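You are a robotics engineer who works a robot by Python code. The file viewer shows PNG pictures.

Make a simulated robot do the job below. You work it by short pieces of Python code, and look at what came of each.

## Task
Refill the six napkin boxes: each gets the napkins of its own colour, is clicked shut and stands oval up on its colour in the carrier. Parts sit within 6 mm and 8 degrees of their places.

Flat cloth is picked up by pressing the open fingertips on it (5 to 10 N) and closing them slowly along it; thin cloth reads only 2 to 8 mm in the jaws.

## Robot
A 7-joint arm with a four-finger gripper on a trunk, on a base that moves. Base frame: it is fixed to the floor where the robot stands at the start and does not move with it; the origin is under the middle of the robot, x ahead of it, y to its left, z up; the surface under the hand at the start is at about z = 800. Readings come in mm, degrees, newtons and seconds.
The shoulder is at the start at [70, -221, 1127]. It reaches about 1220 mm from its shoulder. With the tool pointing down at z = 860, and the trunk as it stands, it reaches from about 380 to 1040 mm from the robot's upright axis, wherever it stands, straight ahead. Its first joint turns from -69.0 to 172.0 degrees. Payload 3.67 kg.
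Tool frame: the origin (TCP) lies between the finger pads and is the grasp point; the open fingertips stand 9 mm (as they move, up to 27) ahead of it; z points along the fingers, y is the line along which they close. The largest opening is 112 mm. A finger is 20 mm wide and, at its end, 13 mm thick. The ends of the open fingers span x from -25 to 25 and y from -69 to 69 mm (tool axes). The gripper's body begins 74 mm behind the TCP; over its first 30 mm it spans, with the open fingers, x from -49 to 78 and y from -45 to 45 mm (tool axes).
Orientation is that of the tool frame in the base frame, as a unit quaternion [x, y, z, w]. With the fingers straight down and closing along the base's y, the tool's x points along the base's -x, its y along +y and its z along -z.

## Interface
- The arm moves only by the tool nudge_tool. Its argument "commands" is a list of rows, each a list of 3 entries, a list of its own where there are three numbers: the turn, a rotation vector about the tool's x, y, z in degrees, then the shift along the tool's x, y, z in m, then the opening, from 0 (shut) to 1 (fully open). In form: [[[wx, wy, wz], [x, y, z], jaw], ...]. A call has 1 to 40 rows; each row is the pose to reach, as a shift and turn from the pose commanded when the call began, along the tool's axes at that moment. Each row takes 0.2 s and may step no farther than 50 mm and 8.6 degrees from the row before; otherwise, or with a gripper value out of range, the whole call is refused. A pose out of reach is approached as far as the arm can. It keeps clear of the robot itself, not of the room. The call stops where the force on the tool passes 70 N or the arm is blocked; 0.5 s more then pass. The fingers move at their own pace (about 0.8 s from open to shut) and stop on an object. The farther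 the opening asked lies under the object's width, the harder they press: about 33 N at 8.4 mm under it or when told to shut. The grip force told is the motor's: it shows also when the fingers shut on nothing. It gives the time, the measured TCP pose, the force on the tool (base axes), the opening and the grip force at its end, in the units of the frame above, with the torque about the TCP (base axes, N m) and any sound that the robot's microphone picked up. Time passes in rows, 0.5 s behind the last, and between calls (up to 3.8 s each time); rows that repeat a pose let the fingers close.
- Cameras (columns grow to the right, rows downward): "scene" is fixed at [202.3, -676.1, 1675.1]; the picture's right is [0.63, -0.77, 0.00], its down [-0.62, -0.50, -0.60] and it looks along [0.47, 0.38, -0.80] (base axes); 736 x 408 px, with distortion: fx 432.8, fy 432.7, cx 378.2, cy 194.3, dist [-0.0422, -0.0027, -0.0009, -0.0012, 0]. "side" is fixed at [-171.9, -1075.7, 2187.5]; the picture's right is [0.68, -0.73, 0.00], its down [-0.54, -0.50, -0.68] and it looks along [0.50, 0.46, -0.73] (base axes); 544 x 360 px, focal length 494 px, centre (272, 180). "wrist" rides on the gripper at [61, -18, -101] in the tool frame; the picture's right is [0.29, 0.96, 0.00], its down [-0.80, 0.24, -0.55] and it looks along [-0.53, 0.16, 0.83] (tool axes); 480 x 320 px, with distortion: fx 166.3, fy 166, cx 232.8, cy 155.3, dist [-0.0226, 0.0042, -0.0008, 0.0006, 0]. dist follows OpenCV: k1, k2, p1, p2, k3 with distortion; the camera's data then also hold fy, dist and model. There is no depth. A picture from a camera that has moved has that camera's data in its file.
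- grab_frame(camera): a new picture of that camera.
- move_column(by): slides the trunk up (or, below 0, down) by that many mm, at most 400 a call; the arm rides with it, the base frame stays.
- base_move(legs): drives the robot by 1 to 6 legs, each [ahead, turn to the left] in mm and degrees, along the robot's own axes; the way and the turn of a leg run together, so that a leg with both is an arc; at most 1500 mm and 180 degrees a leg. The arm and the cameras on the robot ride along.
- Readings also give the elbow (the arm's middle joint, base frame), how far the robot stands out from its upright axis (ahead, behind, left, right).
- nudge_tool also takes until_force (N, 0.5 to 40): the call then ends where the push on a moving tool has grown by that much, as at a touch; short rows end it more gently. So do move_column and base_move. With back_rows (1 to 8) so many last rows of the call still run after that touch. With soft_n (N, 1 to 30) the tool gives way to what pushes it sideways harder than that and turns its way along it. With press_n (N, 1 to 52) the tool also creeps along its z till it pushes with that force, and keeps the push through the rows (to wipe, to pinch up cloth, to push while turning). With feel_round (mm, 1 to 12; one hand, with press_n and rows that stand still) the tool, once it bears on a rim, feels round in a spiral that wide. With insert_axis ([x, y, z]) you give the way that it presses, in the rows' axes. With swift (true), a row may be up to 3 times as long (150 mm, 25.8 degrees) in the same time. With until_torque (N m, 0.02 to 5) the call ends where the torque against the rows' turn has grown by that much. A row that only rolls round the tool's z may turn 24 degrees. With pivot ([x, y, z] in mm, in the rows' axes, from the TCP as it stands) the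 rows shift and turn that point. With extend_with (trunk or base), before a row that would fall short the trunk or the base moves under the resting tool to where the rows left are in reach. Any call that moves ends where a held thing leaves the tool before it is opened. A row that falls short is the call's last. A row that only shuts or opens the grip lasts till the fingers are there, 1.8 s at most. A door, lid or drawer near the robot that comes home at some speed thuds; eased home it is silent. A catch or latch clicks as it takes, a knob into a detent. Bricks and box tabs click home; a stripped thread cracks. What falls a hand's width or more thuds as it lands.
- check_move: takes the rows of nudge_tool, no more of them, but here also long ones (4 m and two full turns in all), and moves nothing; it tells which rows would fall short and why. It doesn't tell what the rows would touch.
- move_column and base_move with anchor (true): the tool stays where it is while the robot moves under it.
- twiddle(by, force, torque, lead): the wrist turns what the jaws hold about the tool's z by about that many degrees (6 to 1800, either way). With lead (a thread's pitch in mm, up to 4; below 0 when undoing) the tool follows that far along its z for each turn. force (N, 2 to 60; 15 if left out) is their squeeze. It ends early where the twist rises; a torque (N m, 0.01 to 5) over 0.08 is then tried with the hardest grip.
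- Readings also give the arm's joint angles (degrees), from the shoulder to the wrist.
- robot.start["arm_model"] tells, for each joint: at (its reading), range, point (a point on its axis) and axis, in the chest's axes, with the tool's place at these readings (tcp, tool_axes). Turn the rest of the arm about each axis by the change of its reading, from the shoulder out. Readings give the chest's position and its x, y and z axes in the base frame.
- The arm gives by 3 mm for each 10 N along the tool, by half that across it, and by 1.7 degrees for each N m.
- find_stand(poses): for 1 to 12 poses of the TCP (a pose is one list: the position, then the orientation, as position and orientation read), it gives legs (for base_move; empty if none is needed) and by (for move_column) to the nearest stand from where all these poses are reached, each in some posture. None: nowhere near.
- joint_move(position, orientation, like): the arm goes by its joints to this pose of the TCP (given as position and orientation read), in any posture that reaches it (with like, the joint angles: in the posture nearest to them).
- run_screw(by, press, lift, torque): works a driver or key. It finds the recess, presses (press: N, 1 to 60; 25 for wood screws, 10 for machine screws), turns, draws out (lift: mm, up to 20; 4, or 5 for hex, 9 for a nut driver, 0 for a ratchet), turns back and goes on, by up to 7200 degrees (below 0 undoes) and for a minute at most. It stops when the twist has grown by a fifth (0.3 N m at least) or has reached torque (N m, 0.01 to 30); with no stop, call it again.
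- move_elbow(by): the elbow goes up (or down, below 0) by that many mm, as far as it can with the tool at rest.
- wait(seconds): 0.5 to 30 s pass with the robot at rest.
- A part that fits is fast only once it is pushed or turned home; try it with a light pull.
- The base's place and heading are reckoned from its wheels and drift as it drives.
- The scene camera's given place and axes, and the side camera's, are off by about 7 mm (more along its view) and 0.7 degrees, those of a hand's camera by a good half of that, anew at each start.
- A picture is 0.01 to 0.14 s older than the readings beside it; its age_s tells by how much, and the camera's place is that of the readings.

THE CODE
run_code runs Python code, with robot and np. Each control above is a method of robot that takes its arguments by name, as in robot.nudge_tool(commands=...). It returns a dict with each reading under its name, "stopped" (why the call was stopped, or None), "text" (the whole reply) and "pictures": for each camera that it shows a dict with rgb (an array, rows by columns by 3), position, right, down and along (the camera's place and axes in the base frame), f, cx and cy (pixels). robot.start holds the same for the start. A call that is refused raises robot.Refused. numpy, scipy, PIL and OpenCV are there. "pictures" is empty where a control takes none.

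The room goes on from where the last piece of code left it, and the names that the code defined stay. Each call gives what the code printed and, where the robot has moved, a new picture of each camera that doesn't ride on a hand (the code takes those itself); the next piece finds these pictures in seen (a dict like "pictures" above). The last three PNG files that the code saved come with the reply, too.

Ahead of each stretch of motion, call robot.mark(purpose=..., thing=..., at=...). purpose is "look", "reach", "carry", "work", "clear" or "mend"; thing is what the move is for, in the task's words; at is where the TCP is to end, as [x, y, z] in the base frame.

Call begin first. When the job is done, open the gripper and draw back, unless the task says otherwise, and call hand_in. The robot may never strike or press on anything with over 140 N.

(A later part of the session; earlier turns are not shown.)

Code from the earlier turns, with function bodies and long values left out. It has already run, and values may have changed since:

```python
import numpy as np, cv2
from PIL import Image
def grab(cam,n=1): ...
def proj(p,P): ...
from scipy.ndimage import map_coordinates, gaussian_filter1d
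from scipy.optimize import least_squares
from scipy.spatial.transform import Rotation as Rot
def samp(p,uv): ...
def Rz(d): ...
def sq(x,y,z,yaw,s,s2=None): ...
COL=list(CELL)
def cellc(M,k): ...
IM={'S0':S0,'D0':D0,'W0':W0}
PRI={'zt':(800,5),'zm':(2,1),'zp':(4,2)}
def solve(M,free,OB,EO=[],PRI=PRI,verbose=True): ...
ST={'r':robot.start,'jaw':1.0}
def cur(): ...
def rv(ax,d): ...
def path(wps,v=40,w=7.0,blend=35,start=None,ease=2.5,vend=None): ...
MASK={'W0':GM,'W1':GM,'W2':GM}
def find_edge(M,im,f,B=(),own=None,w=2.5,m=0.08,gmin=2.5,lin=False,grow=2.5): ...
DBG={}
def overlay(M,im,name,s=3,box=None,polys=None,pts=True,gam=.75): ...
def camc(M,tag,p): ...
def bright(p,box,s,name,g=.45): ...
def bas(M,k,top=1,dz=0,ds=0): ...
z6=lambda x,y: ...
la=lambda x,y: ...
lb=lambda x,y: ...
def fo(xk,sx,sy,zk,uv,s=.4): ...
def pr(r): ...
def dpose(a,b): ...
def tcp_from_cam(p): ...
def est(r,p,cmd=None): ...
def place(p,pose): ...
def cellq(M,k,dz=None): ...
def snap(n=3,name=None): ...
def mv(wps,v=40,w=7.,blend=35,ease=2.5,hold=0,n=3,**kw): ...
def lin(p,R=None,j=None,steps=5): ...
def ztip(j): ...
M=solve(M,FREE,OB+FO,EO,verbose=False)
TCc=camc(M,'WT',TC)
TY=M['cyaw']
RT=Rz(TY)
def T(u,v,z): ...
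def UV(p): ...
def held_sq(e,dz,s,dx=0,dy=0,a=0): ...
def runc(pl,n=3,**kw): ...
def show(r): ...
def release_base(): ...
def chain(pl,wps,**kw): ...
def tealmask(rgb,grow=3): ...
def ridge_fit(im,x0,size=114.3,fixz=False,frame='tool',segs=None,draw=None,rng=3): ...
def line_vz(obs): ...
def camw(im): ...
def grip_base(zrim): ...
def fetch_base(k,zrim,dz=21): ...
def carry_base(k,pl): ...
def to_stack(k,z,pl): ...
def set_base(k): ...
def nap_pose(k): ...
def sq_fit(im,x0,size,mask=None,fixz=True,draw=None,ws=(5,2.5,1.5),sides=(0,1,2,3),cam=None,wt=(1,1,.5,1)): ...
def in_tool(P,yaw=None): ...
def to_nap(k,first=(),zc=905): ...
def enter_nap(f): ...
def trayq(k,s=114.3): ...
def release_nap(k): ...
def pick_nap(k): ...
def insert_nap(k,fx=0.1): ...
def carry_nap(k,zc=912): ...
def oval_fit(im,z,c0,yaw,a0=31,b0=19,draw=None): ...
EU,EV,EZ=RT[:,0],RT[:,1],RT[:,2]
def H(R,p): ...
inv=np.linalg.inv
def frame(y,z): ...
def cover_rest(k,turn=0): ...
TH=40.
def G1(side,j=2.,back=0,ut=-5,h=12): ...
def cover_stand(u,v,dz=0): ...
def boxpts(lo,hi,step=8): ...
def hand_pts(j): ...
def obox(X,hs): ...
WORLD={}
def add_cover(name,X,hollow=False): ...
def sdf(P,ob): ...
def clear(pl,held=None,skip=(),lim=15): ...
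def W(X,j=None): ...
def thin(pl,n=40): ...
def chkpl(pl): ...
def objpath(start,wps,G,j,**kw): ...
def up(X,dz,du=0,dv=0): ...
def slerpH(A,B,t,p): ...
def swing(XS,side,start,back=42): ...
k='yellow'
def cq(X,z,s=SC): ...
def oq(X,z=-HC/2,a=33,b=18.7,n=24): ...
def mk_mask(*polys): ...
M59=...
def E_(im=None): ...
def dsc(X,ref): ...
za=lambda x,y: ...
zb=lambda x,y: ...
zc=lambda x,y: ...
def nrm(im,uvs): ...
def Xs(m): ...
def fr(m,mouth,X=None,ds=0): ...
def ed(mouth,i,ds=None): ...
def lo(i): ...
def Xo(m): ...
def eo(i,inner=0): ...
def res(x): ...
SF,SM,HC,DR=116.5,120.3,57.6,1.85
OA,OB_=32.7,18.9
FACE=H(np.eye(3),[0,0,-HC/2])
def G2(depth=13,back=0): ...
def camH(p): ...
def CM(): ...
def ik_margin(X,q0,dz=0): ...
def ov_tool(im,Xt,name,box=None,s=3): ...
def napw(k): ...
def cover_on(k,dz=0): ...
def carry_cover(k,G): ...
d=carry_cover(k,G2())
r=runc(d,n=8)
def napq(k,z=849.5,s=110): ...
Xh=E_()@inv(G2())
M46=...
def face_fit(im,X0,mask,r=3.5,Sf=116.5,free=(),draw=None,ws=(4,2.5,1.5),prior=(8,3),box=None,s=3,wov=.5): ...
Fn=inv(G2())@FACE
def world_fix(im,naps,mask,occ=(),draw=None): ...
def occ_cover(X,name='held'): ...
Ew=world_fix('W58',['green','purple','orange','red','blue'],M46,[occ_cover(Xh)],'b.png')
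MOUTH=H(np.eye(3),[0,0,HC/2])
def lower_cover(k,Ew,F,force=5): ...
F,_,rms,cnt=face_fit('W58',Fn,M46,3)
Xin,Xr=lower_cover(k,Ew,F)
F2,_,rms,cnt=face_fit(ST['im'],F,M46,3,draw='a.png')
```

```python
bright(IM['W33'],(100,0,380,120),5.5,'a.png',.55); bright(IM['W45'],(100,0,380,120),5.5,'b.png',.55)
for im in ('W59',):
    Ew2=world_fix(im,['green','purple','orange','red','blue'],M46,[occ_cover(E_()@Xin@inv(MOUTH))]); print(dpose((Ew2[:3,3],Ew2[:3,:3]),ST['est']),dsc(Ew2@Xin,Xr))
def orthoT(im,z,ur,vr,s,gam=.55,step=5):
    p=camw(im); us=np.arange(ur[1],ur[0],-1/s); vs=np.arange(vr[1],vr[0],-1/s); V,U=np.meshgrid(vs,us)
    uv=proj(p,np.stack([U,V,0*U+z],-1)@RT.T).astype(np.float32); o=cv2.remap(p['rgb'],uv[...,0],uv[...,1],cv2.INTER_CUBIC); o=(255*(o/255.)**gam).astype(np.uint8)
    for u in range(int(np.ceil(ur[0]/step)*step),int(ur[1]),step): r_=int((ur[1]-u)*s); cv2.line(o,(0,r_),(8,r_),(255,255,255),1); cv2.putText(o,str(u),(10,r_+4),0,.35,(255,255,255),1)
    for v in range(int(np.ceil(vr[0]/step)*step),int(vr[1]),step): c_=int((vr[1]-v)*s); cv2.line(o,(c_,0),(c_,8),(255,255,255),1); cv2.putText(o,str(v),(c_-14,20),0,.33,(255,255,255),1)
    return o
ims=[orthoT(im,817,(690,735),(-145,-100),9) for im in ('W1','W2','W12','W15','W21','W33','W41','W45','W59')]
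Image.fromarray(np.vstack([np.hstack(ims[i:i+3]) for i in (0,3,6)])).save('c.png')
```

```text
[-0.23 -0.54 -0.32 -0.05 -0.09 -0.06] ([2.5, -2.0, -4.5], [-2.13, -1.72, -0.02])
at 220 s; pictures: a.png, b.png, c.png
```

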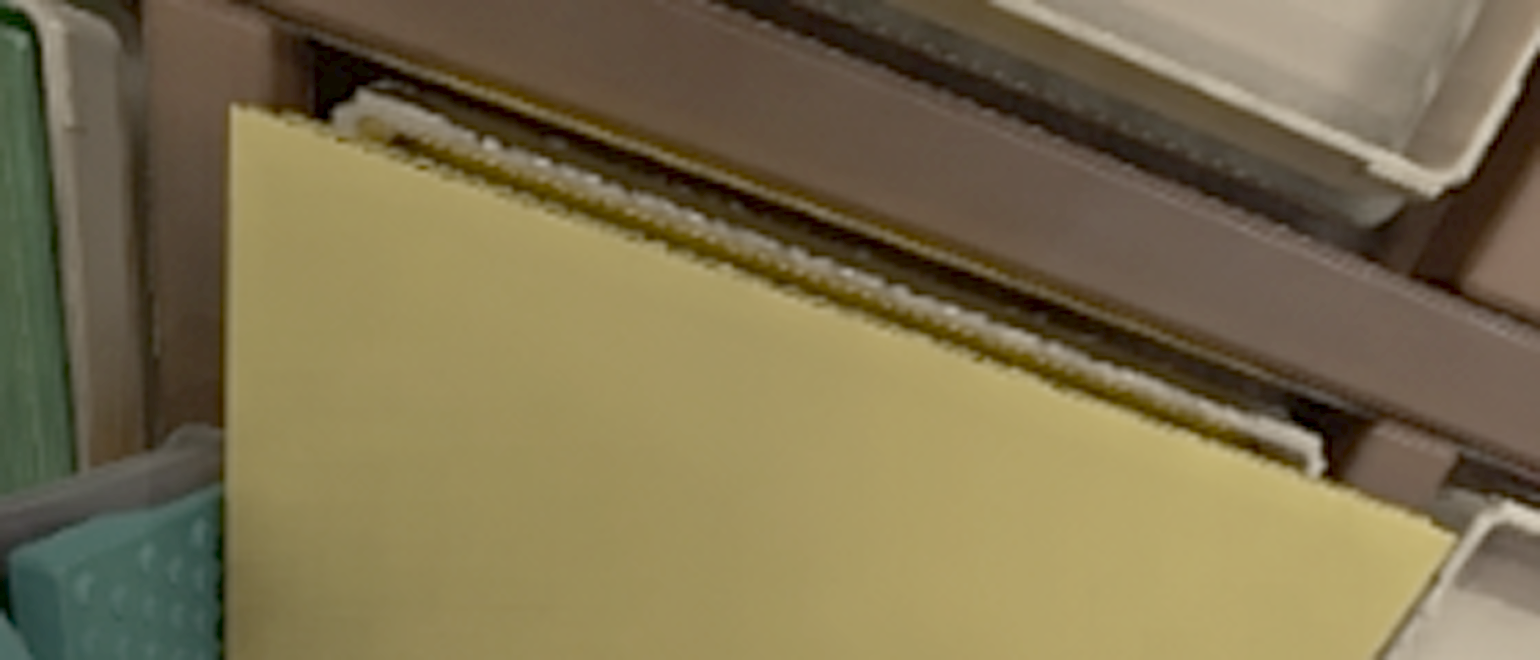

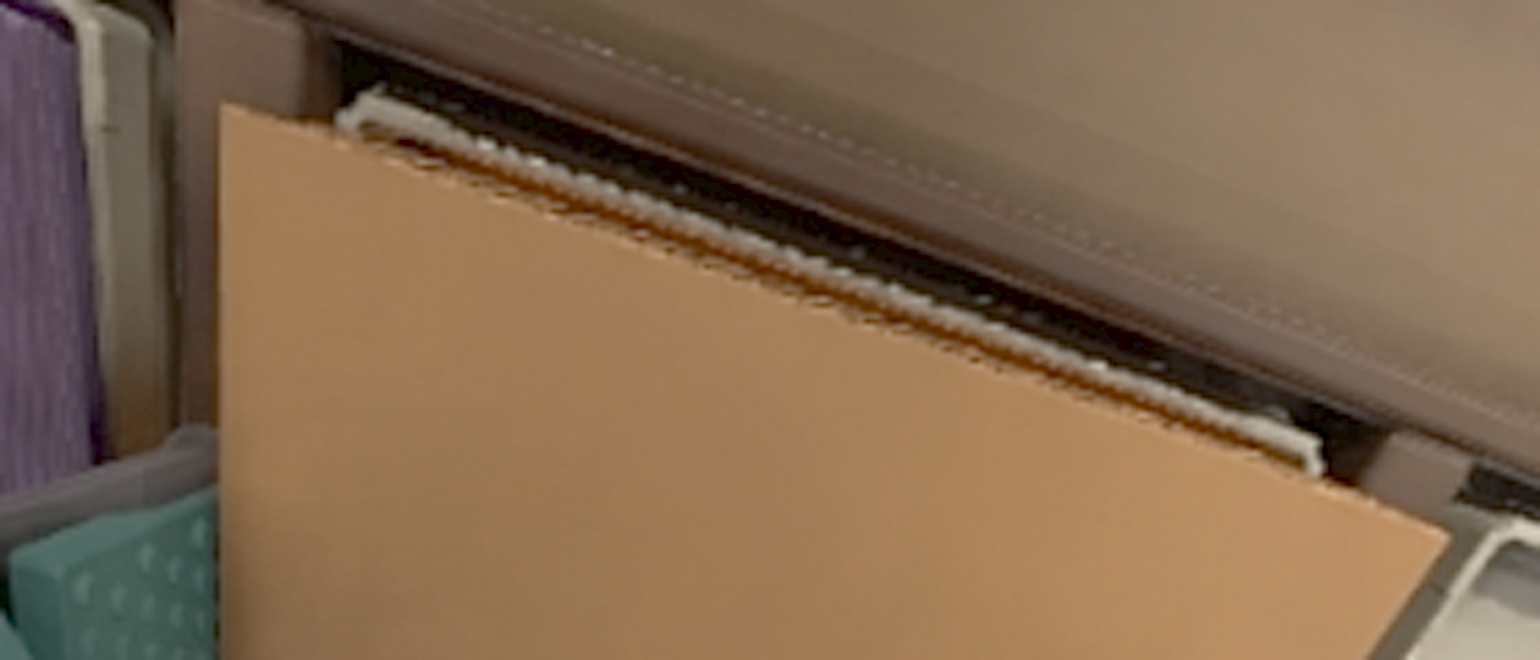

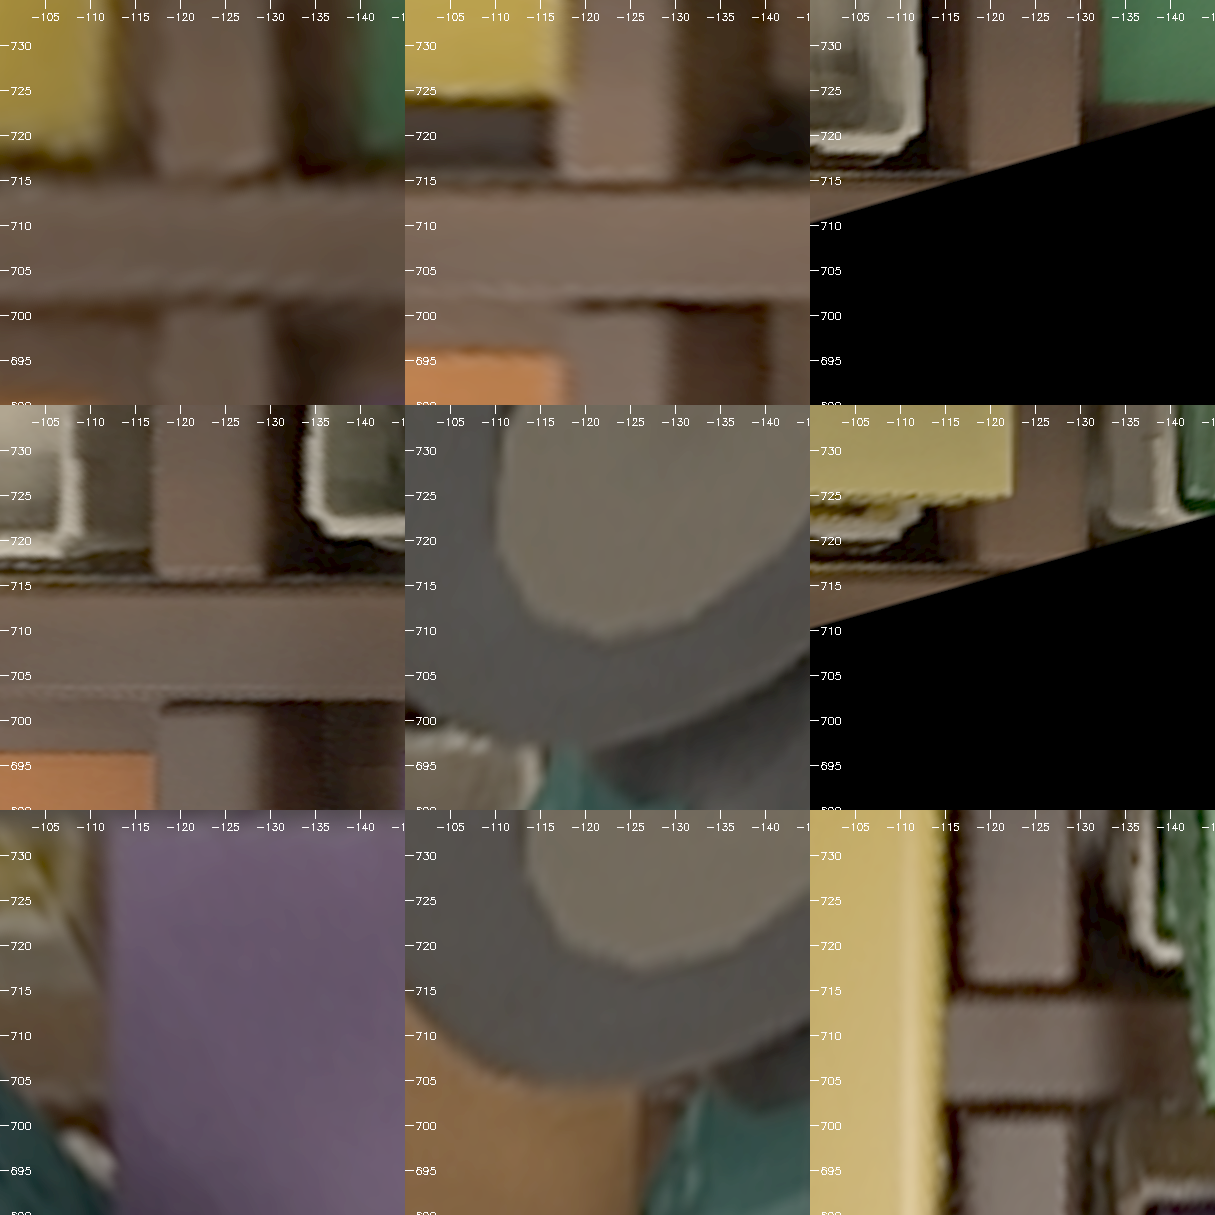

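```python
K=CM()@inv(Ew2); e=np.array([1.,-1,0]); ZB=2.3
def mouth_rows(seq,K,Xr,Xin,e,zb=0,j=38):
    pl=[]
    for o,d_,al in seq:
        Rt=rv(np.cross(e,[0,0,1]),al*2**.5) if al else np.eye(3)
        pl.append(W(K@Xr@H(Rt,e*o+[0,0,d_-zb])@inv(Xin),j))
    return pl
seq=[(1,-2.1,2.1),(-.3,-1.9,2.1),(-.7,-1.3,2.1),(-.7,.6,1.6),(-.6,2.3,1),(-.4,4,.4),(-.2,6,0),(0,8,0),(0,10,0),(0,12,0),(0,14,0)]
r=runc(mouth_rows(seq,K,Xr,Xin,e,ZB),until_force=5); print(r['stopped'])
F2,_,rms,cnt=face_fit(ST['im'],F,M46,3,draw='a.png'); print('in hand',dsc(F2,F),rms)
Ew3=world_fix(ST['im'],['green','purple','orange','red','blue'],M46,[occ_cover(E_()@Xin@inv(MOUTH))]); print('mouth',dsc(Ew3@F2@inv(FACE)@MOUTH,Xr))
```

```text
t 223.2 p [801.1, -141.2, 881.5] z [0.042, -0.008, -0.999] yaw 82.9 F [0.5, 1.0, 1.5] T [-0.04, -0.01, -0.03] w 46.2 g 32.2 stop: stopped in row 11: the force on the tool changed by as much as was ask
    {'heard': 'snap'}
    W60 est [ 801.9 -142.6  881.5] est-cmd [-0.5  -0.48  0.4  -0.23  0.28  0.2 ]
stopped in row 11: the force on the tool changed by as much as was asked; the commanded pose now lies on the row's line, as far along as the tool got
in hand ([-0.1, 0.1, -0.1], [-0.1, 0.38, 0.09]) 0.56
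mouth ([-0.6, 0.5, 9.4], [-0.1, 0.17, -0.04])
at 223 s; pictures: scene, side, a.png
```

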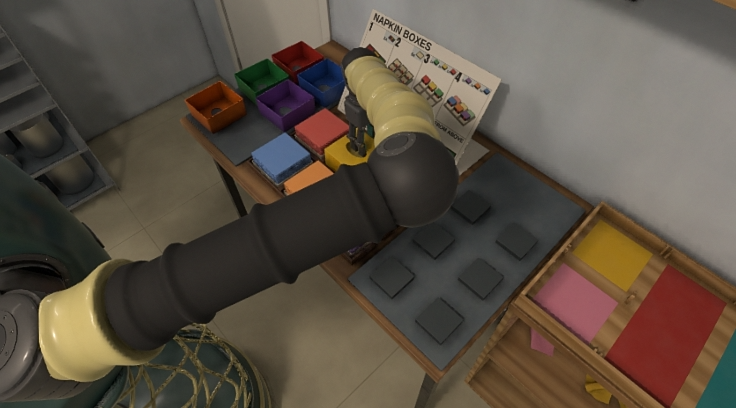

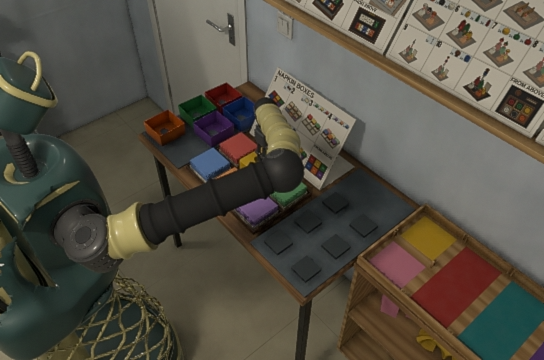

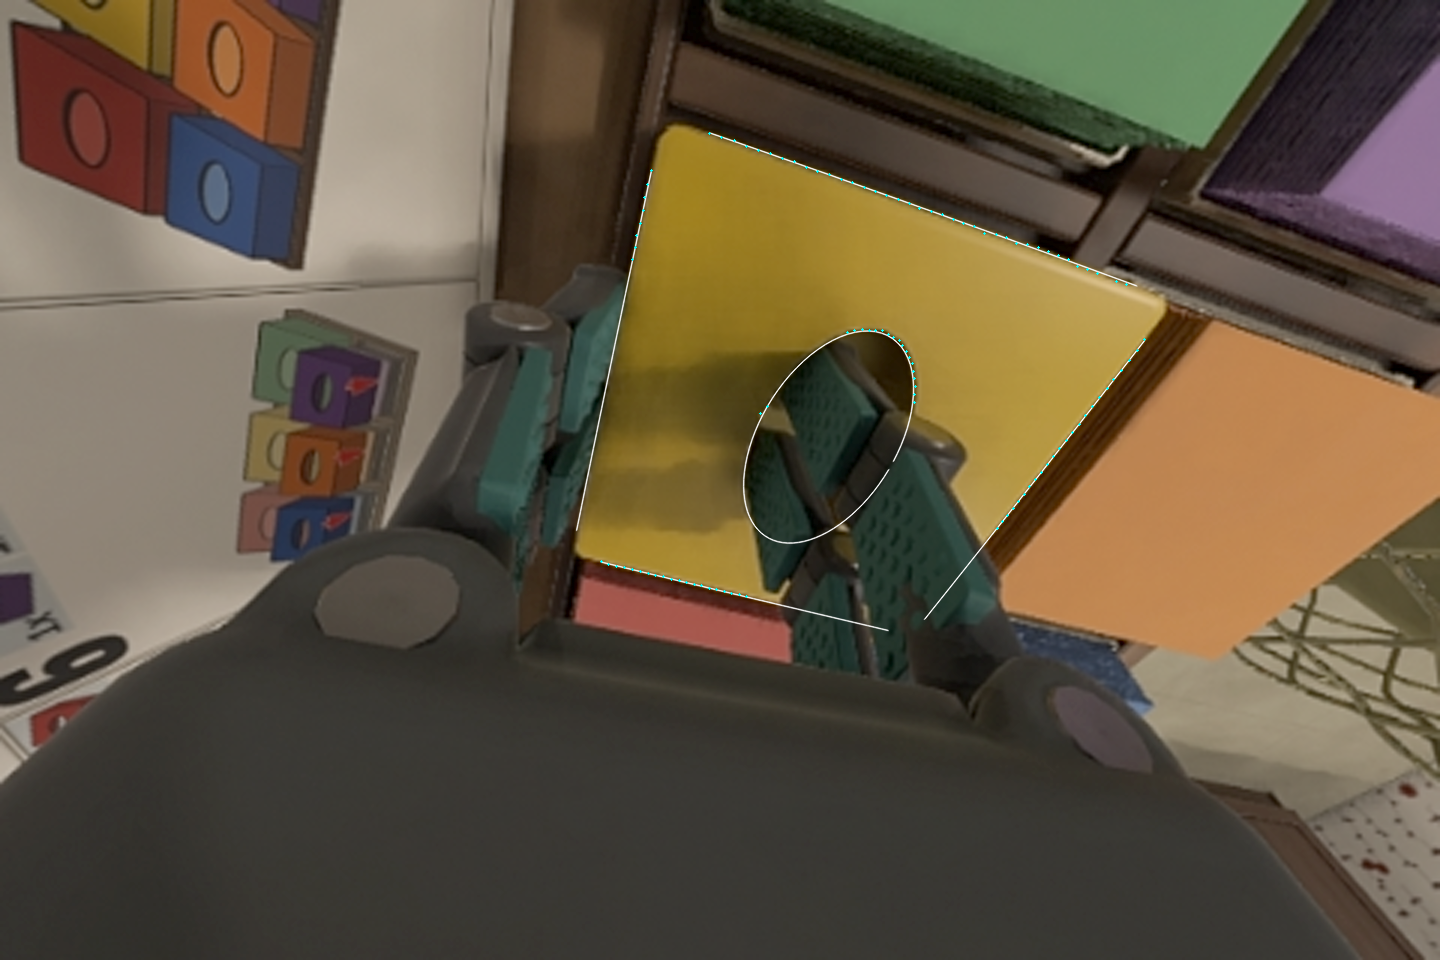

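```python
robot.mark(purpose='work',thing='yellow box',at=(ST['cmd'][0]-[0,0,3]).tolist())
p,R=ST['cmd']
r=runc([(p-[0,0,dz],R,38) for dz in (1.5,3,3.5,3.5,3.5)],n=4)
F3,_,rms,cnt=face_fit(ST['im'],F,M46,3); print('in hand',dsc(F3,F),rms)
r=runc([(p+[0,0,dz],R,38) for dz in (0,3,5,5,5,5,5,5)],n=6)
F3,_,rms,cnt=face_fit(ST['im'],F,M46,3); print('in hand',dsc(F3,F),rms)
a_=bright(IM['W60'],(220,85,330,190),7,'a.png',.5); bright(IM[ST['im']],(220,85,330,190),7,'b.png',.5)
```

```text
t 224.2 p [801.0, -141.1, 881.5] z [0.04, -0.01, -0.999] yaw 82.9 F [0.9, -2.3, 7.0] T [-0.03, 0.11, 0.01] w 46.2 g 31.4 stop: 
    {'mean force': [1.23, -1.25, 6.91]}
    W61 est [ 801.8 -142.5  881.4] est-cmd [-0.61 -0.35  3.83 -0.28  0.3   0.2 ]
in hand ([-0.1, 0.1, -0.1], [-0.07, 0.35, 0.1]) 0.57
t 225.9 p [802.3, -143.0, 885.3] z [0.045, -0.008, -0.999] yaw 82.9 F [0.1, 0.0, -1.5] T [-0.01, -0.08, 0.01] w 46.2 g 31.5 stop: 
    {'mean force': [0.08, -0.18, -1.69]}
    W62 est [ 802.4 -142.9  886. ] est-cmd [ 0.07 -0.8  -0.05 -0.16  0.11  0.22]
in hand ([-0.0, -0.0, -0.1], [-0.06, 0.36, -0.06]) 0.42
at 226 s; pictures: scene, side, a.png, b.png
```

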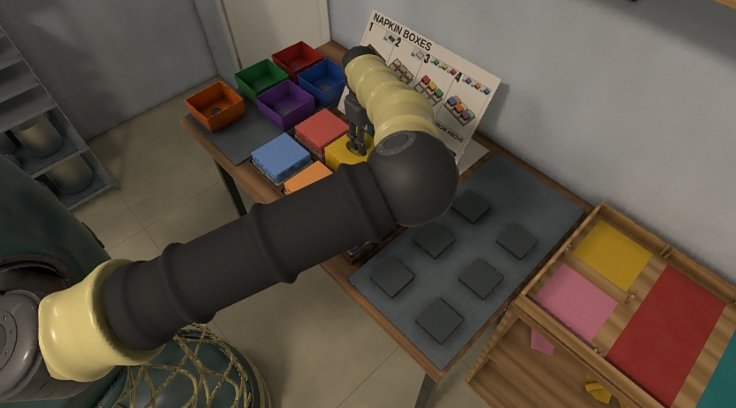

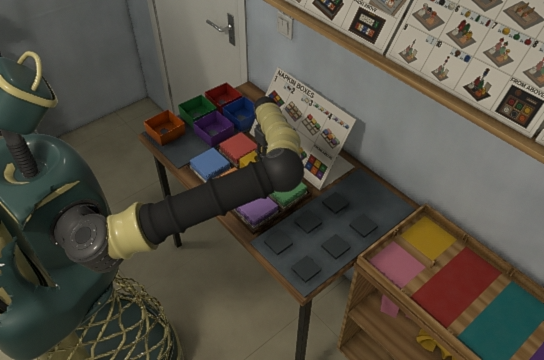

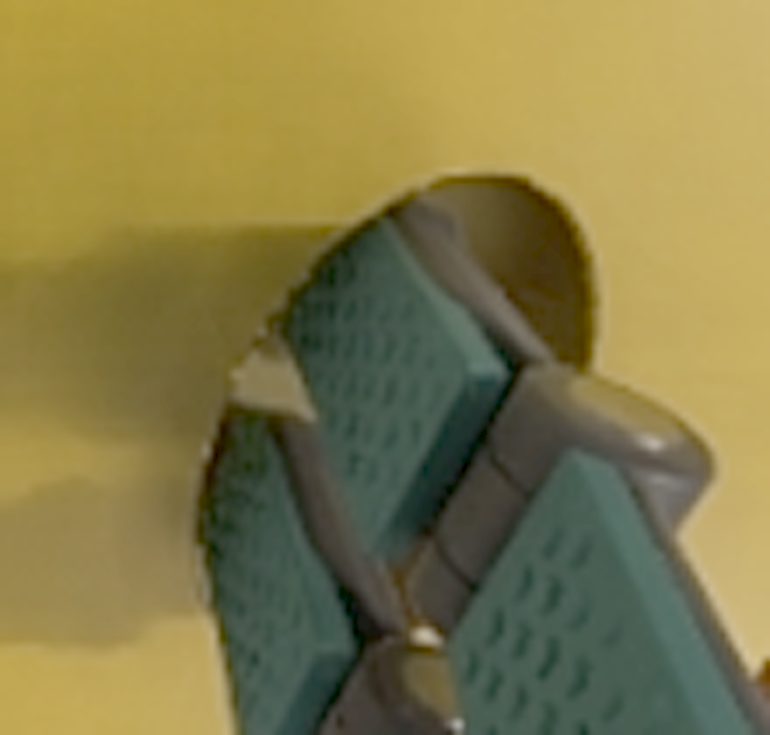

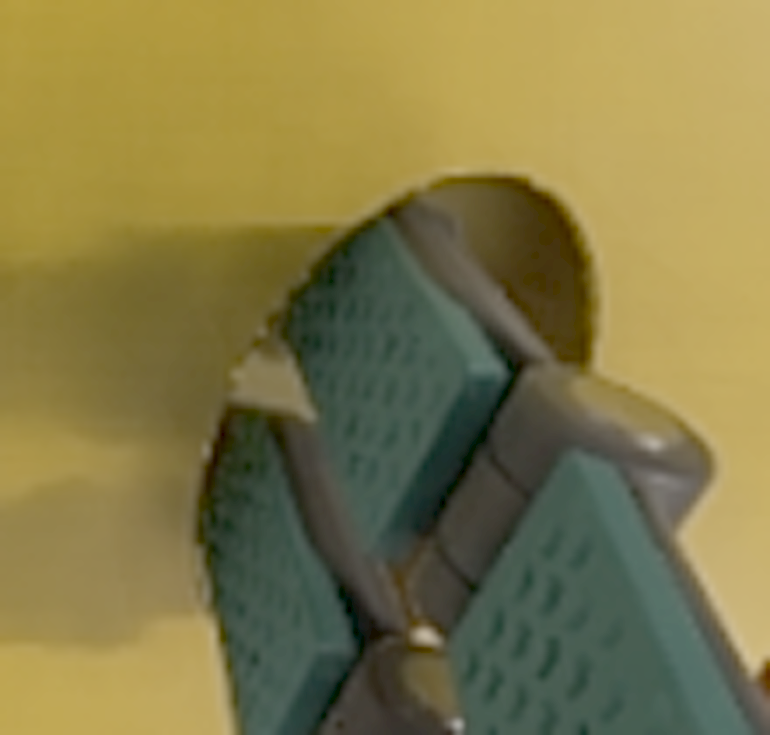

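```python
DONE={}
def set_and_release(k,p_seat,Xin):
    p,R=ST['cmd']
    robot.mark(purpose='carry',thing=k+' box',at=p_seat.tolist())
    r=runc([(p_seat+[0,0,dz],R,38) for dz in (2.5,.6,-.3)],n=2)
    DONE[k]=E_()@Xin@inv(MOUTH); print('box at',DONE[k][:3,3].round(1),'off its cell',(DONE[k][:3,3]-cellc(M,k))[:2].round(1))
    WORLD['box_'+k]=obox(H(Rz(TY),np.r_[DONE[k][:2,3],838]),[60,60,29.5])
    zt_=R[:,2]
    robot.mark(purpose='clear',thing=k+' box',at=(p_seat-zt_*24).tolist())
    runc([(p_seat-zt_*dz,R,j) for dz,j in ((-.3,48),(-.3,54),(2,54),(10,54),(24,54))],n=0)
set_and_release(k,p,Xin)
def G1(side,back=0,ut=-5,h=12):
    d=np.radians(DR); y=np.array([0,np.cos(d),-side*np.sin(d)]); z=np.array([np.sin(np.radians(TH)),0,-np.cos(np.radians(TH))]); z-=y*(y@z); z/=np.linalg.norm(z)
    tip=np.array([ut,side*(SM/2-1-h*np.tan(d)),HC/2-h])
    return H(frame(y,z),tip-z*(26.3+back))
def cover_stand(u,v,yaw=0): return H(Rz(yaw)@frame(EV,EU)@rv([0,1,0],-DR),T(u,v,866.3))
for c_ in COL:   # the close views put the covers about 1 mm nearer
    M['c_%s_x'%c_]-=1.2; M['c_%s_y'%c_]-=.8
def reach_wall(k,side):
    X0=cover_rest(k); A=X0@G1(side); C=CM(); p=C[:3,3]; B=up(X0@G1(side,back=75),14); d=B[:3,3]-p; d[2]=0; d/=np.linalg.norm(d)
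    wp=[W(slerpH(C,B,.08,np.r_[(p+d*22)[:2],940]),45),W(B,26),W(X0@G1(side,back=42),20),W(A,18)]
    return X0,path(wp,start=W(C,ST['jaw']*112),v=40,w=7.5,blend=24,ease=2.8)+[W(A,4),W(A,0),W(A,0)]
def stand_up(X0,XS,side):
    pa,pe=X0[:3,3],XS[:3,3]; d=pe-pa; d[2]=0; L=np.linalg.norm(d); d/=L
    wp=[up(X0,45),slerpH(X0,XS,.1,pa+d*8+[0,0,92]),slerpH(X0,XS,.6,pa+d*L*.6+[0,0,122]),up(XS,82),up(XS,9)]
    return objpath(X0,wp,G1(side),0,v=38,w=7.5,blend=24,ease=3)
def swing(XS,side,back=38):
    u,v,_=UV(XS[:3,3]); A=XS@G1(side); Xp=XS@G2(back=back); Xp[:3,:3]=Xp[:3,:3]@rv([1,0,0],-3)
    v1=UV(A[:3,3])[1]; Nn=XS[:3,2]*[1,1,0]; c0=XS[:3,3]*[1,1,0]; lat=EV*(v1-v)
    a=[W(XS@G1(side,back=b_),j) for b_,j in ((0,8),(0,14),(3,14),(10,14),(21,14),(35,14))]
    wp=[W(XS@G1(side,back=62),16),W(slerpH(A,Xp,.18,c0+Nn*75+lat*.8+[0,0,992]),30),W(slerpH(A,Xp,.62,c0-Nn*55+[0,0,1000]),55),W(slerpH(A,Xp,.9,c0-Nn*92+[0,0,950]),58),W(Xp,58)]
    return chain(a,wp,v=40,w=7.6,blend=30,ease=2)
def plan_cover(k,side,XS):
    add_cover('c_'+k,cover_rest(k),True)
    X0,a=reach_wall(k,side); print('reach',len(a),clear(a[:-3]))
    add_cover('c_'+k,None); b=stand_up(X0,XS,side); print('stand',len(b),clear([a[-1]]+b+[W(XS@G1(side),0)],inv(G1(side))))
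    add_cover('c_'+k,XS,True); c_=swing(XS,side); print('swing',len(c_),clear(c_)); add_cover('c_'+k,None)
    print(chkpl(thin(a,11)+thin(b,10)+thin(c_,16)+[W(XS@G2(),50)]))
    return X0,a,b,c_
k='green'; side=1; XS=cover_stand(636,227)
X0,a,b,c_=plan_cover(k,side,XS)
```

```text
t 226.6 p [802.9, -142.8, 880.7] z [0.046, -0.007, -0.999] yaw 82.9 F [-0.1, -0.6, 2.4] T [-0.1, 0.04, -0.05] w 46.2 g 30.8 stop: 
    W63 est [ 802.6 -143.1  881. ] est-cmd [ 0.2  -1.04  0.28 -0.16  0.2   0.19]
box at [ 768.4 -138.5  839.4] off its cell [1.1 0.5]
t 228.5 p [801.2, -144.0, 904.9] z [0.045, -0.006, -0.999] yaw 82.9 F [0.2, -0.1, -0.4] T [-0.02, 0.01, 0.0] w 53.9 g 0.0 stop: 
reach 21 {('hand', 'c_green1'): (6.4, 16.5), ('hand', 'c_green2'): (7.2, 17.0), ('hand', 'c_orange'): (14.8, 17.0)}
stand 18 {('hand', 'c_orange'): (14.8, 0.0), ('cover', 'c_purple'): (5.4, 2.5), ('cover', 'table'): (-0.6, 19.0), ('cover', 'carrier'): (11.0, 19.0)}
swing 29 {('hand', 'c_green1'): (6.3, 3.0), ('hand', 'c_green2'): (2.2, 0.0), ('hand', 'c_orange'): (12.9, 3.5)}
every row is in reach
at 229 s; pictures: scene, side
```

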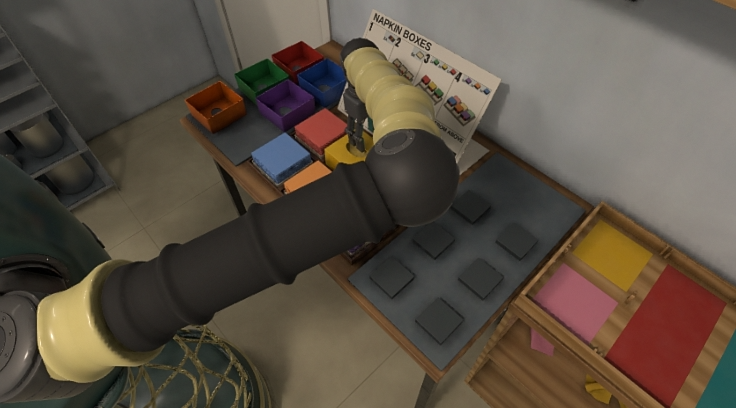

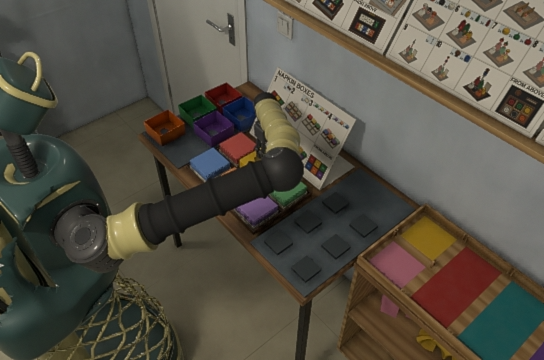

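```python
def stand_up(X0,XS,side):
    pa,pe=X0[:3,3],XS[:3,3]; d=pe-pa; d[2]=0; L=np.linalg.norm(d); d/=L
    wp=[up(X0,68),slerpH(X0,XS,.1,pa+d*8+[0,0,102]),slerpH(X0,XS,.6,pa+d*L*.6+[0,0,124]),up(XS,84),up(XS,9)]
    return objpath(X0,wp,G1(side),0,v=38,w=7.5,blend=22,ease=3)
X0,a,b,c_=plan_cover(k,side,XS)
robot.mark(purpose='reach',thing=k+' box',at=a[-1][0].tolist())
r=runc(a,n=5); print(r['joint angles'],r['elbow'])
overlay(M,ST['im'],'a.png',2,None,[cq(X0,HC/2,SM),cq(X0,-HC/2,SF),oq(X0),cq(cover_rest('red'),HC/2,SM),cq(cover_rest('purple'),HC/2,SM),cq(cover_rest('blue'),HC/2,SM)],pts=False)
```

```text
reach 21 {('hand', 'c_green1'): (6.4, 16.5), ('hand', 'c_green2'): (7.2, 17.0), ('hand', 'c_orange'): (14.8, 17.0)}
stand 19 {('hand', 'c_orange'): (14.8, 0.0), ('cover', 'c_purple'): (6.9, 2.5), ('cover', 'table'): (-0.6, 20.0), ('cover', 'carrier'): (11.0, 20.0)}
swing 29 {('hand', 'c_green1'): (6.3, 3.0), ('hand', 'c_green2'): (2.2, 0.0), ('hand', 'c_orange'): (12.9, 3.5)}
every row is in reach
t 234.1 p [801.6, 346.7, 873.9] z [0.634, -0.116, -0.764] yaw -8.3 F [2.3, 1.8, 3.4] T [0.06, 0.05, -0.03] w 2.1 g 28.2 stop: 
    {'mean force': [0.03, 0.28, 0.69]}
    W64 est [802.2 346.  873.6] est-cmd [-0.94 -0.75  1.33  0.16 -0.17  0.05]
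[110.0, -18.0, 55.2, 74.3, -101.2, -65.0, 106.4] [532.1, -33.6, 1271.6]
at 234 s; pictures: scene, side, a.png
```

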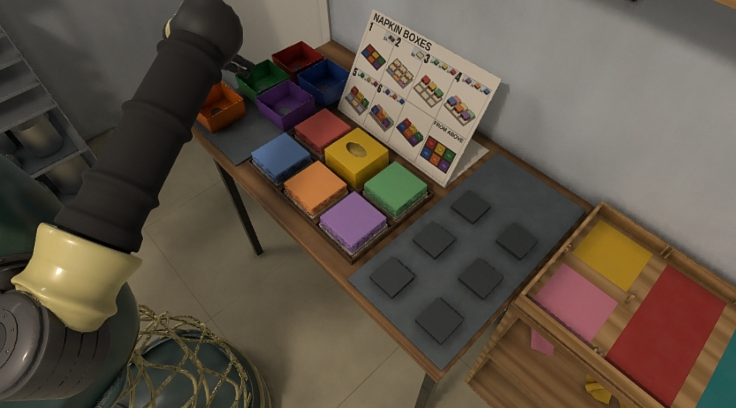

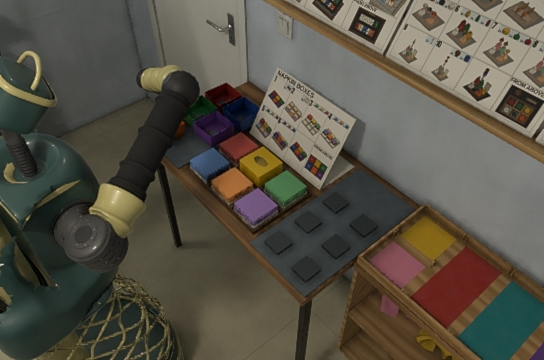

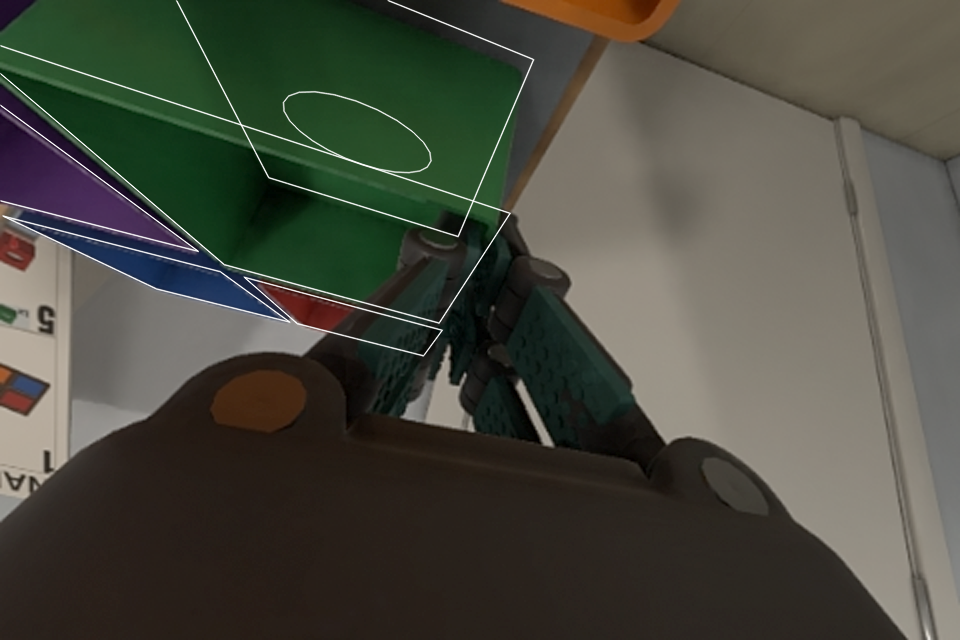

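```python
import inspect
def stand_down(k,b,XS,side):
    robot.mark(purpose='carry',thing=k+' cover',at=(XS@G1(side))[:3,3].tolist())
    r=runc(b,n=2)
    print(r['stopped'],r['opening'] if 'opening' in r else r.keys(),r['force'])
    return r
r=stand_down(k,b,XS,side)
print(r['text'])
ov_tool(ST['im'],inv(G1(side)),'a.png',s=2)
```

```text
t 238.3 p [697.4, 211.0, 900.1] z [-0.743, 0.056, -0.667] yaw -4.4 F [0.7, -0.7, -0.1] T [0.06, -0.02, 0.04] w 2.1 g 28.6 stop: 
    W65 est [697.6 210.3 899.7] est-cmd [-2.05 -0.55  1.32  0.02  0.06  0.06]
None dict_keys(['stopped', 'text', 't', 'position', 'orientation', 'force', 'wrist_torque', 'gripper_width', 'grip_force', 'joint angles', 'elbow', "joints allow a turn about the tool's z of", 'trunk travel left (down, up)', 'robot x, y, heading', 'stands out', 'chest position', 'chest axes', 'pictures']) [0.7, -0.7, -0.1]
t: 238.3
position: [697.4, 211.0, 900.1]
orientation: [0.035, 0.912, 0.015, -0.408]
force: [0.7, -0.7, -0.1]
wrist_torque: [0.06, -0.02, 0.04]
gripper_width: 2.1
grip_force: 28.6
joint angles: [90.2, 0.8, 79.9, 60.8, -41.5, -102.8, 65.7]
elbow: [592.6, -193.5, 1117.9]
joints allow a turn about the tool's z of: [140.0, -240.0]
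trunk travel left (down, up): [-572.0, 268.0]
robot x, y, heading: [0.7, 0.4, 0.2]
stands out: [933.0, 280.0, 300.0, 300.0]
chest position: [0.1, 0.2, 1122.4]
chest axes: [[1.0, -0.0001, 0.0], [0.0001, 1.0, -0.0002], [0.0, 0.0002, 1.0]]
at 238 s; pictures: scene, side, a.png
```

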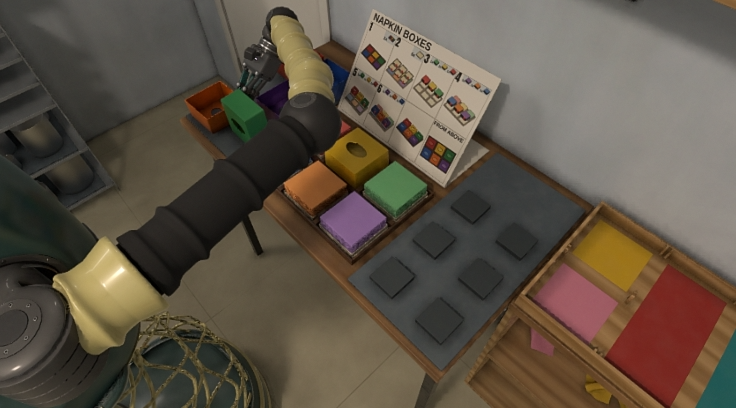

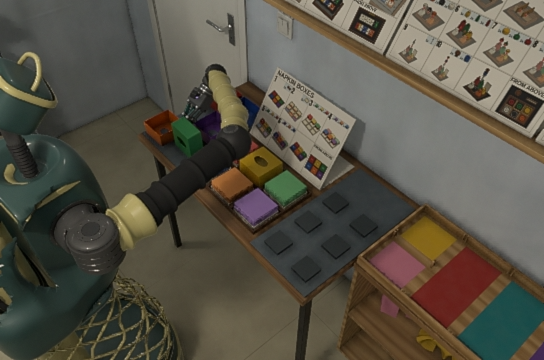

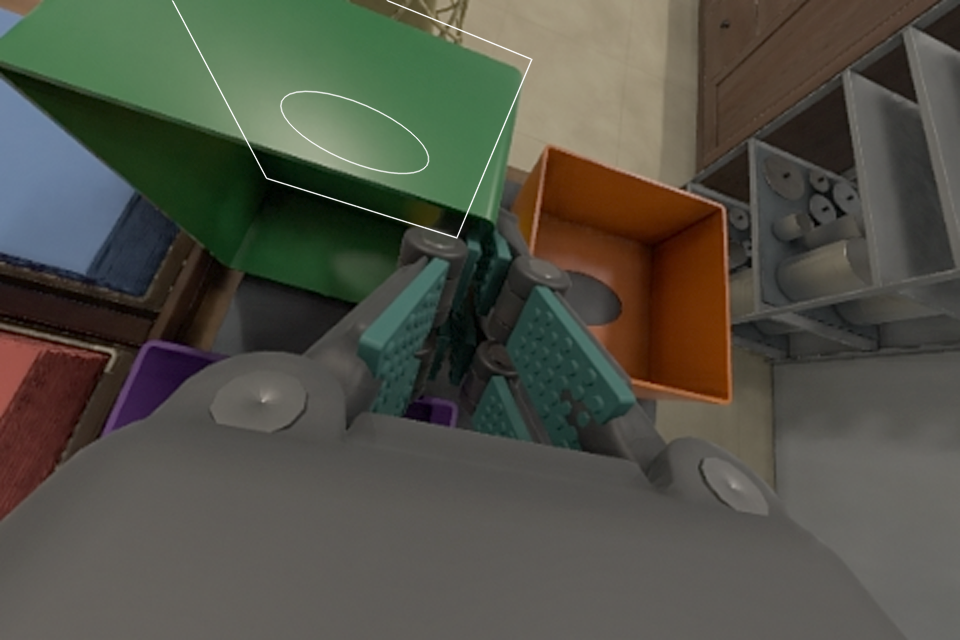

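```python
p,R=ST['cmd']; p0=p.copy()
r=runc([(p-[0,0,dz],R,0) for dz in (3,5,7,9,11,13)],until_force=3)
print(r['stopped'], 'moved',(ST['cmd'][0]-p0).round(1), 'nominal', (XS@G1(side))[:3,3].round(1), ST['cmd'][0].round(1))
ov_tool(ST['im'],inv(G1(side)),'a.png',s=2)
```

```text
t 239.7 p [698.7, 210.3, 893.7] z [-0.746, 0.059, -0.663] yaw -4.7 F [-0.4, 0.2, 1.1] T [0.01, 0.0, -0.03] w 2.1 g 29.0 stop: stopped in row 4: the force on the tool changed by as much as was aske
    W66 est [698.1 210.4 894.2] est-cmd [-1.48 -0.48  0.66 -0.17  0.31 -0.17]
stopped in row 4: the force on the tool changed by as much as was asked; the commanded pose now lies on the row's line, as far along as the tool got moved [ 0.   0.  -4.9] nominal [699.6 210.8 889.4] [699.6 210.8 893.5]
at 240 s; pictures: scene, side, a.png
```

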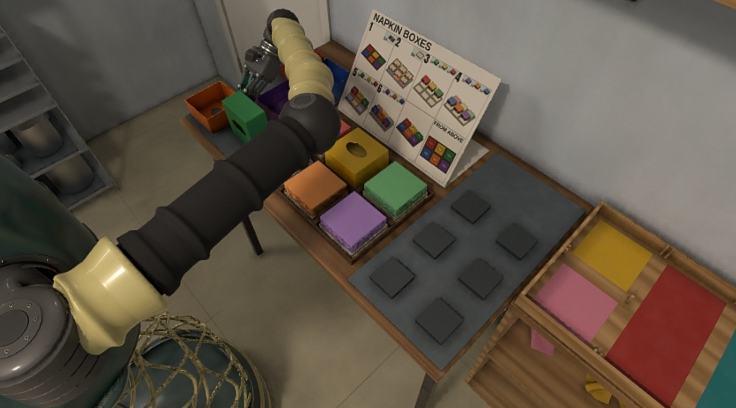

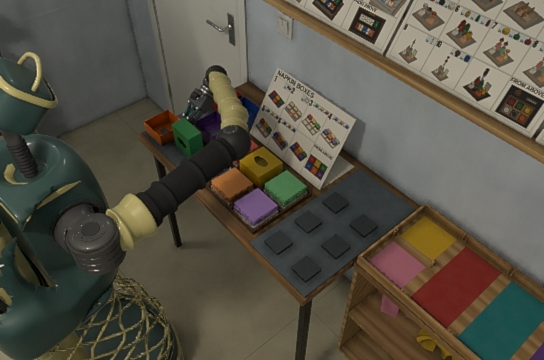

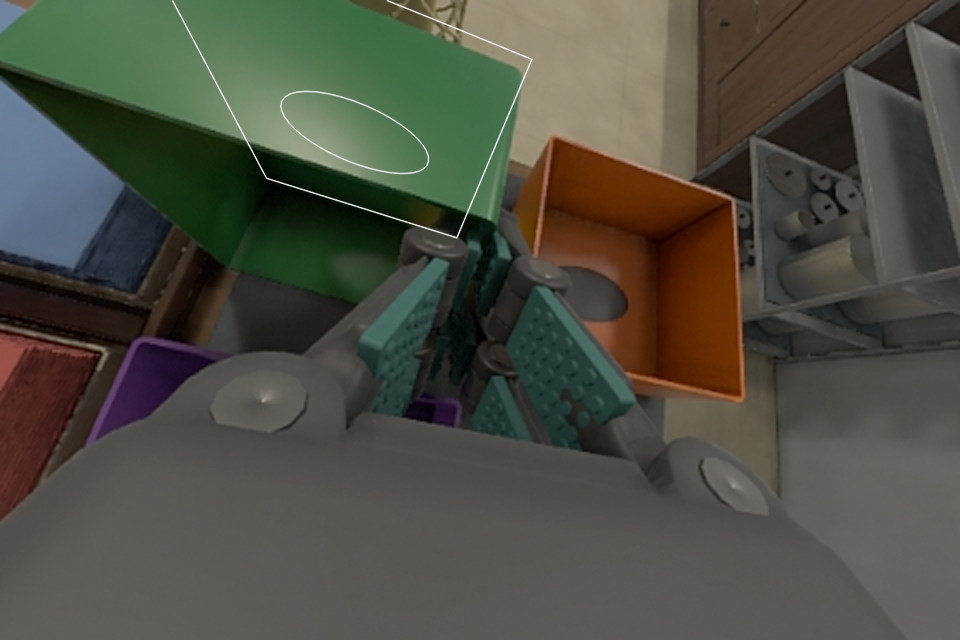

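```python
def swing2(XR,XS,side,back=38):
    u,v,_=UV(XS[:3,3]); A=XR@G1(side); Xp=XS@G2(back=back); Xp[:3,:3]=Xp[:3,:3]@rv([1,0,0],-3)
    v1=UV(A[:3,3])[1]; Nn=XS[:3,2]*[1,1,0]; c0=XS[:3,3]*[1,1,0]; lat=EV*(v1-v)
    a=[W(XR@G1(side,back=b_),j) for b_,j in ((0,8),(0,14),(3,14),(10,14),(21,14),(35,14))]
    wp=[W(XR@G1(side,back=62),16),W(slerpH(A,Xp,.18,c0+Nn*75+lat*.8+[0,0,992]),30),W(slerpH(A,Xp,.62,c0-Nn*55+[0,0,1000]),55),W(slerpH(A,Xp,.9,c0-Nn*92+[0,0,950]),58),W(Xp,58)]
    return chain(a,wp,v=40,w=7.6,blend=30,ease=2)
def release_swing(k,XS,side,go=True):
    dz=ST['cmd'][0][2]-(XS@G1(side))[2,3]
    c_=swing2(up(XS,dz),up(XS,.5),side)
    add_cover('c_'+k,XS,True); print('dz',round(dz,1),len(c_),clear(c_)); add_cover('c_'+k,None)
    t=chkpl(c_); print(t)
    return c_
c_=release_swing(k,XS,side)
```

```text
dz 4.1 29 {('hand', 'c_green1'): (3.3, 1.5), ('hand', 'c_green2'): (2.2, 0.0), ('hand', 'c_orange'): (12.9, 1.0)}
every row is in reach
at 240 s; pictures: scene, side
```

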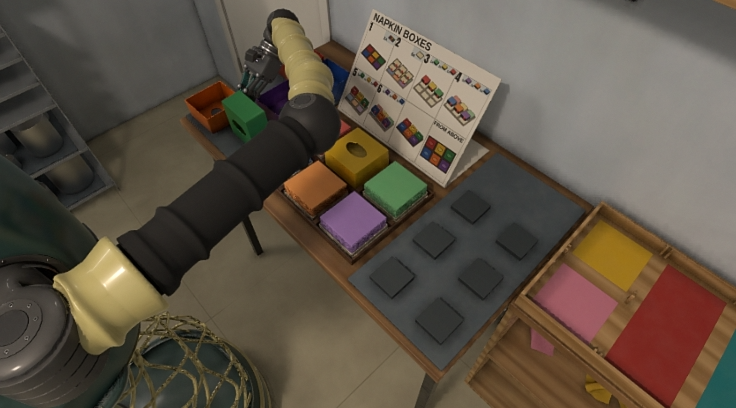

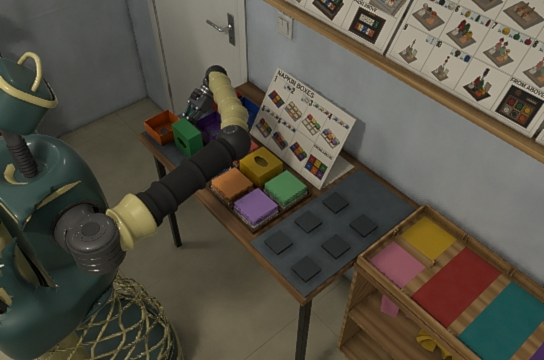

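```python
def do_swing(k,c_,XS):
    robot.mark(purpose='clear',thing=k+' cover',at=c_[5][0].tolist())
    r=runc(c_[:6],n=0)
    if r['stopped']: return r
    robot.mark(purpose='reach',thing=k+' cover',at=(XS@G2())[:3,3].tolist())
    r=runc(c_[6:],n=6)
    return r
def meas_stand(XS):
    F0=inv(E_())@XS@FACE; F,_,rms,cnt=face_fit(ST['im'],F0,M59,3,ws=(6,3,1.5),draw='a.png')
    D=inv(F0)@F; print('shift',D[:3,3].round(1),'turn',np.degrees(Rot.from_matrix(D[:3,:3]).as_rotvec()).round(1),rms,cnt)
    Xw=E_()@F@inv(FACE); print('centre uvz',np.round(UV(Xw[:3,3]),1))
    return CM()@F@inv(FACE)
r=do_swing(k,c_,XS)
Xc=meas_stand(XS)
```

```text
t 241.7 p [722.5, 207.9, 917.3] z [-0.745, 0.055, -0.665] yaw -4.1 F [-0.3, -0.4, 0.1] T [-0.01, -0.03, 0.04] w 13.7 g 0.2 stop: 
t 246.8 p [574.8, 163.7, 896.9] z [0.994, -0.107, 0.017] yaw -103.1 F [-0.4, -0.5, 0.3] T [-0.02, -0.01, 0.01] w 58.4 g 0.0 stop: 
    W67 est [576.  163.6 897.7] est-cmd [-1.63 -0.91 -0.21 -0.08 -0.13  0.13]
shift [-2.4 -0.8 -1. ] turn [-0.7  1.8 -0.6] 0.74 [40, 26, 19, 39, 53]
centre uvz [635.  226.5 867.7]
at 247 s; pictures: scene, side, a.png
```

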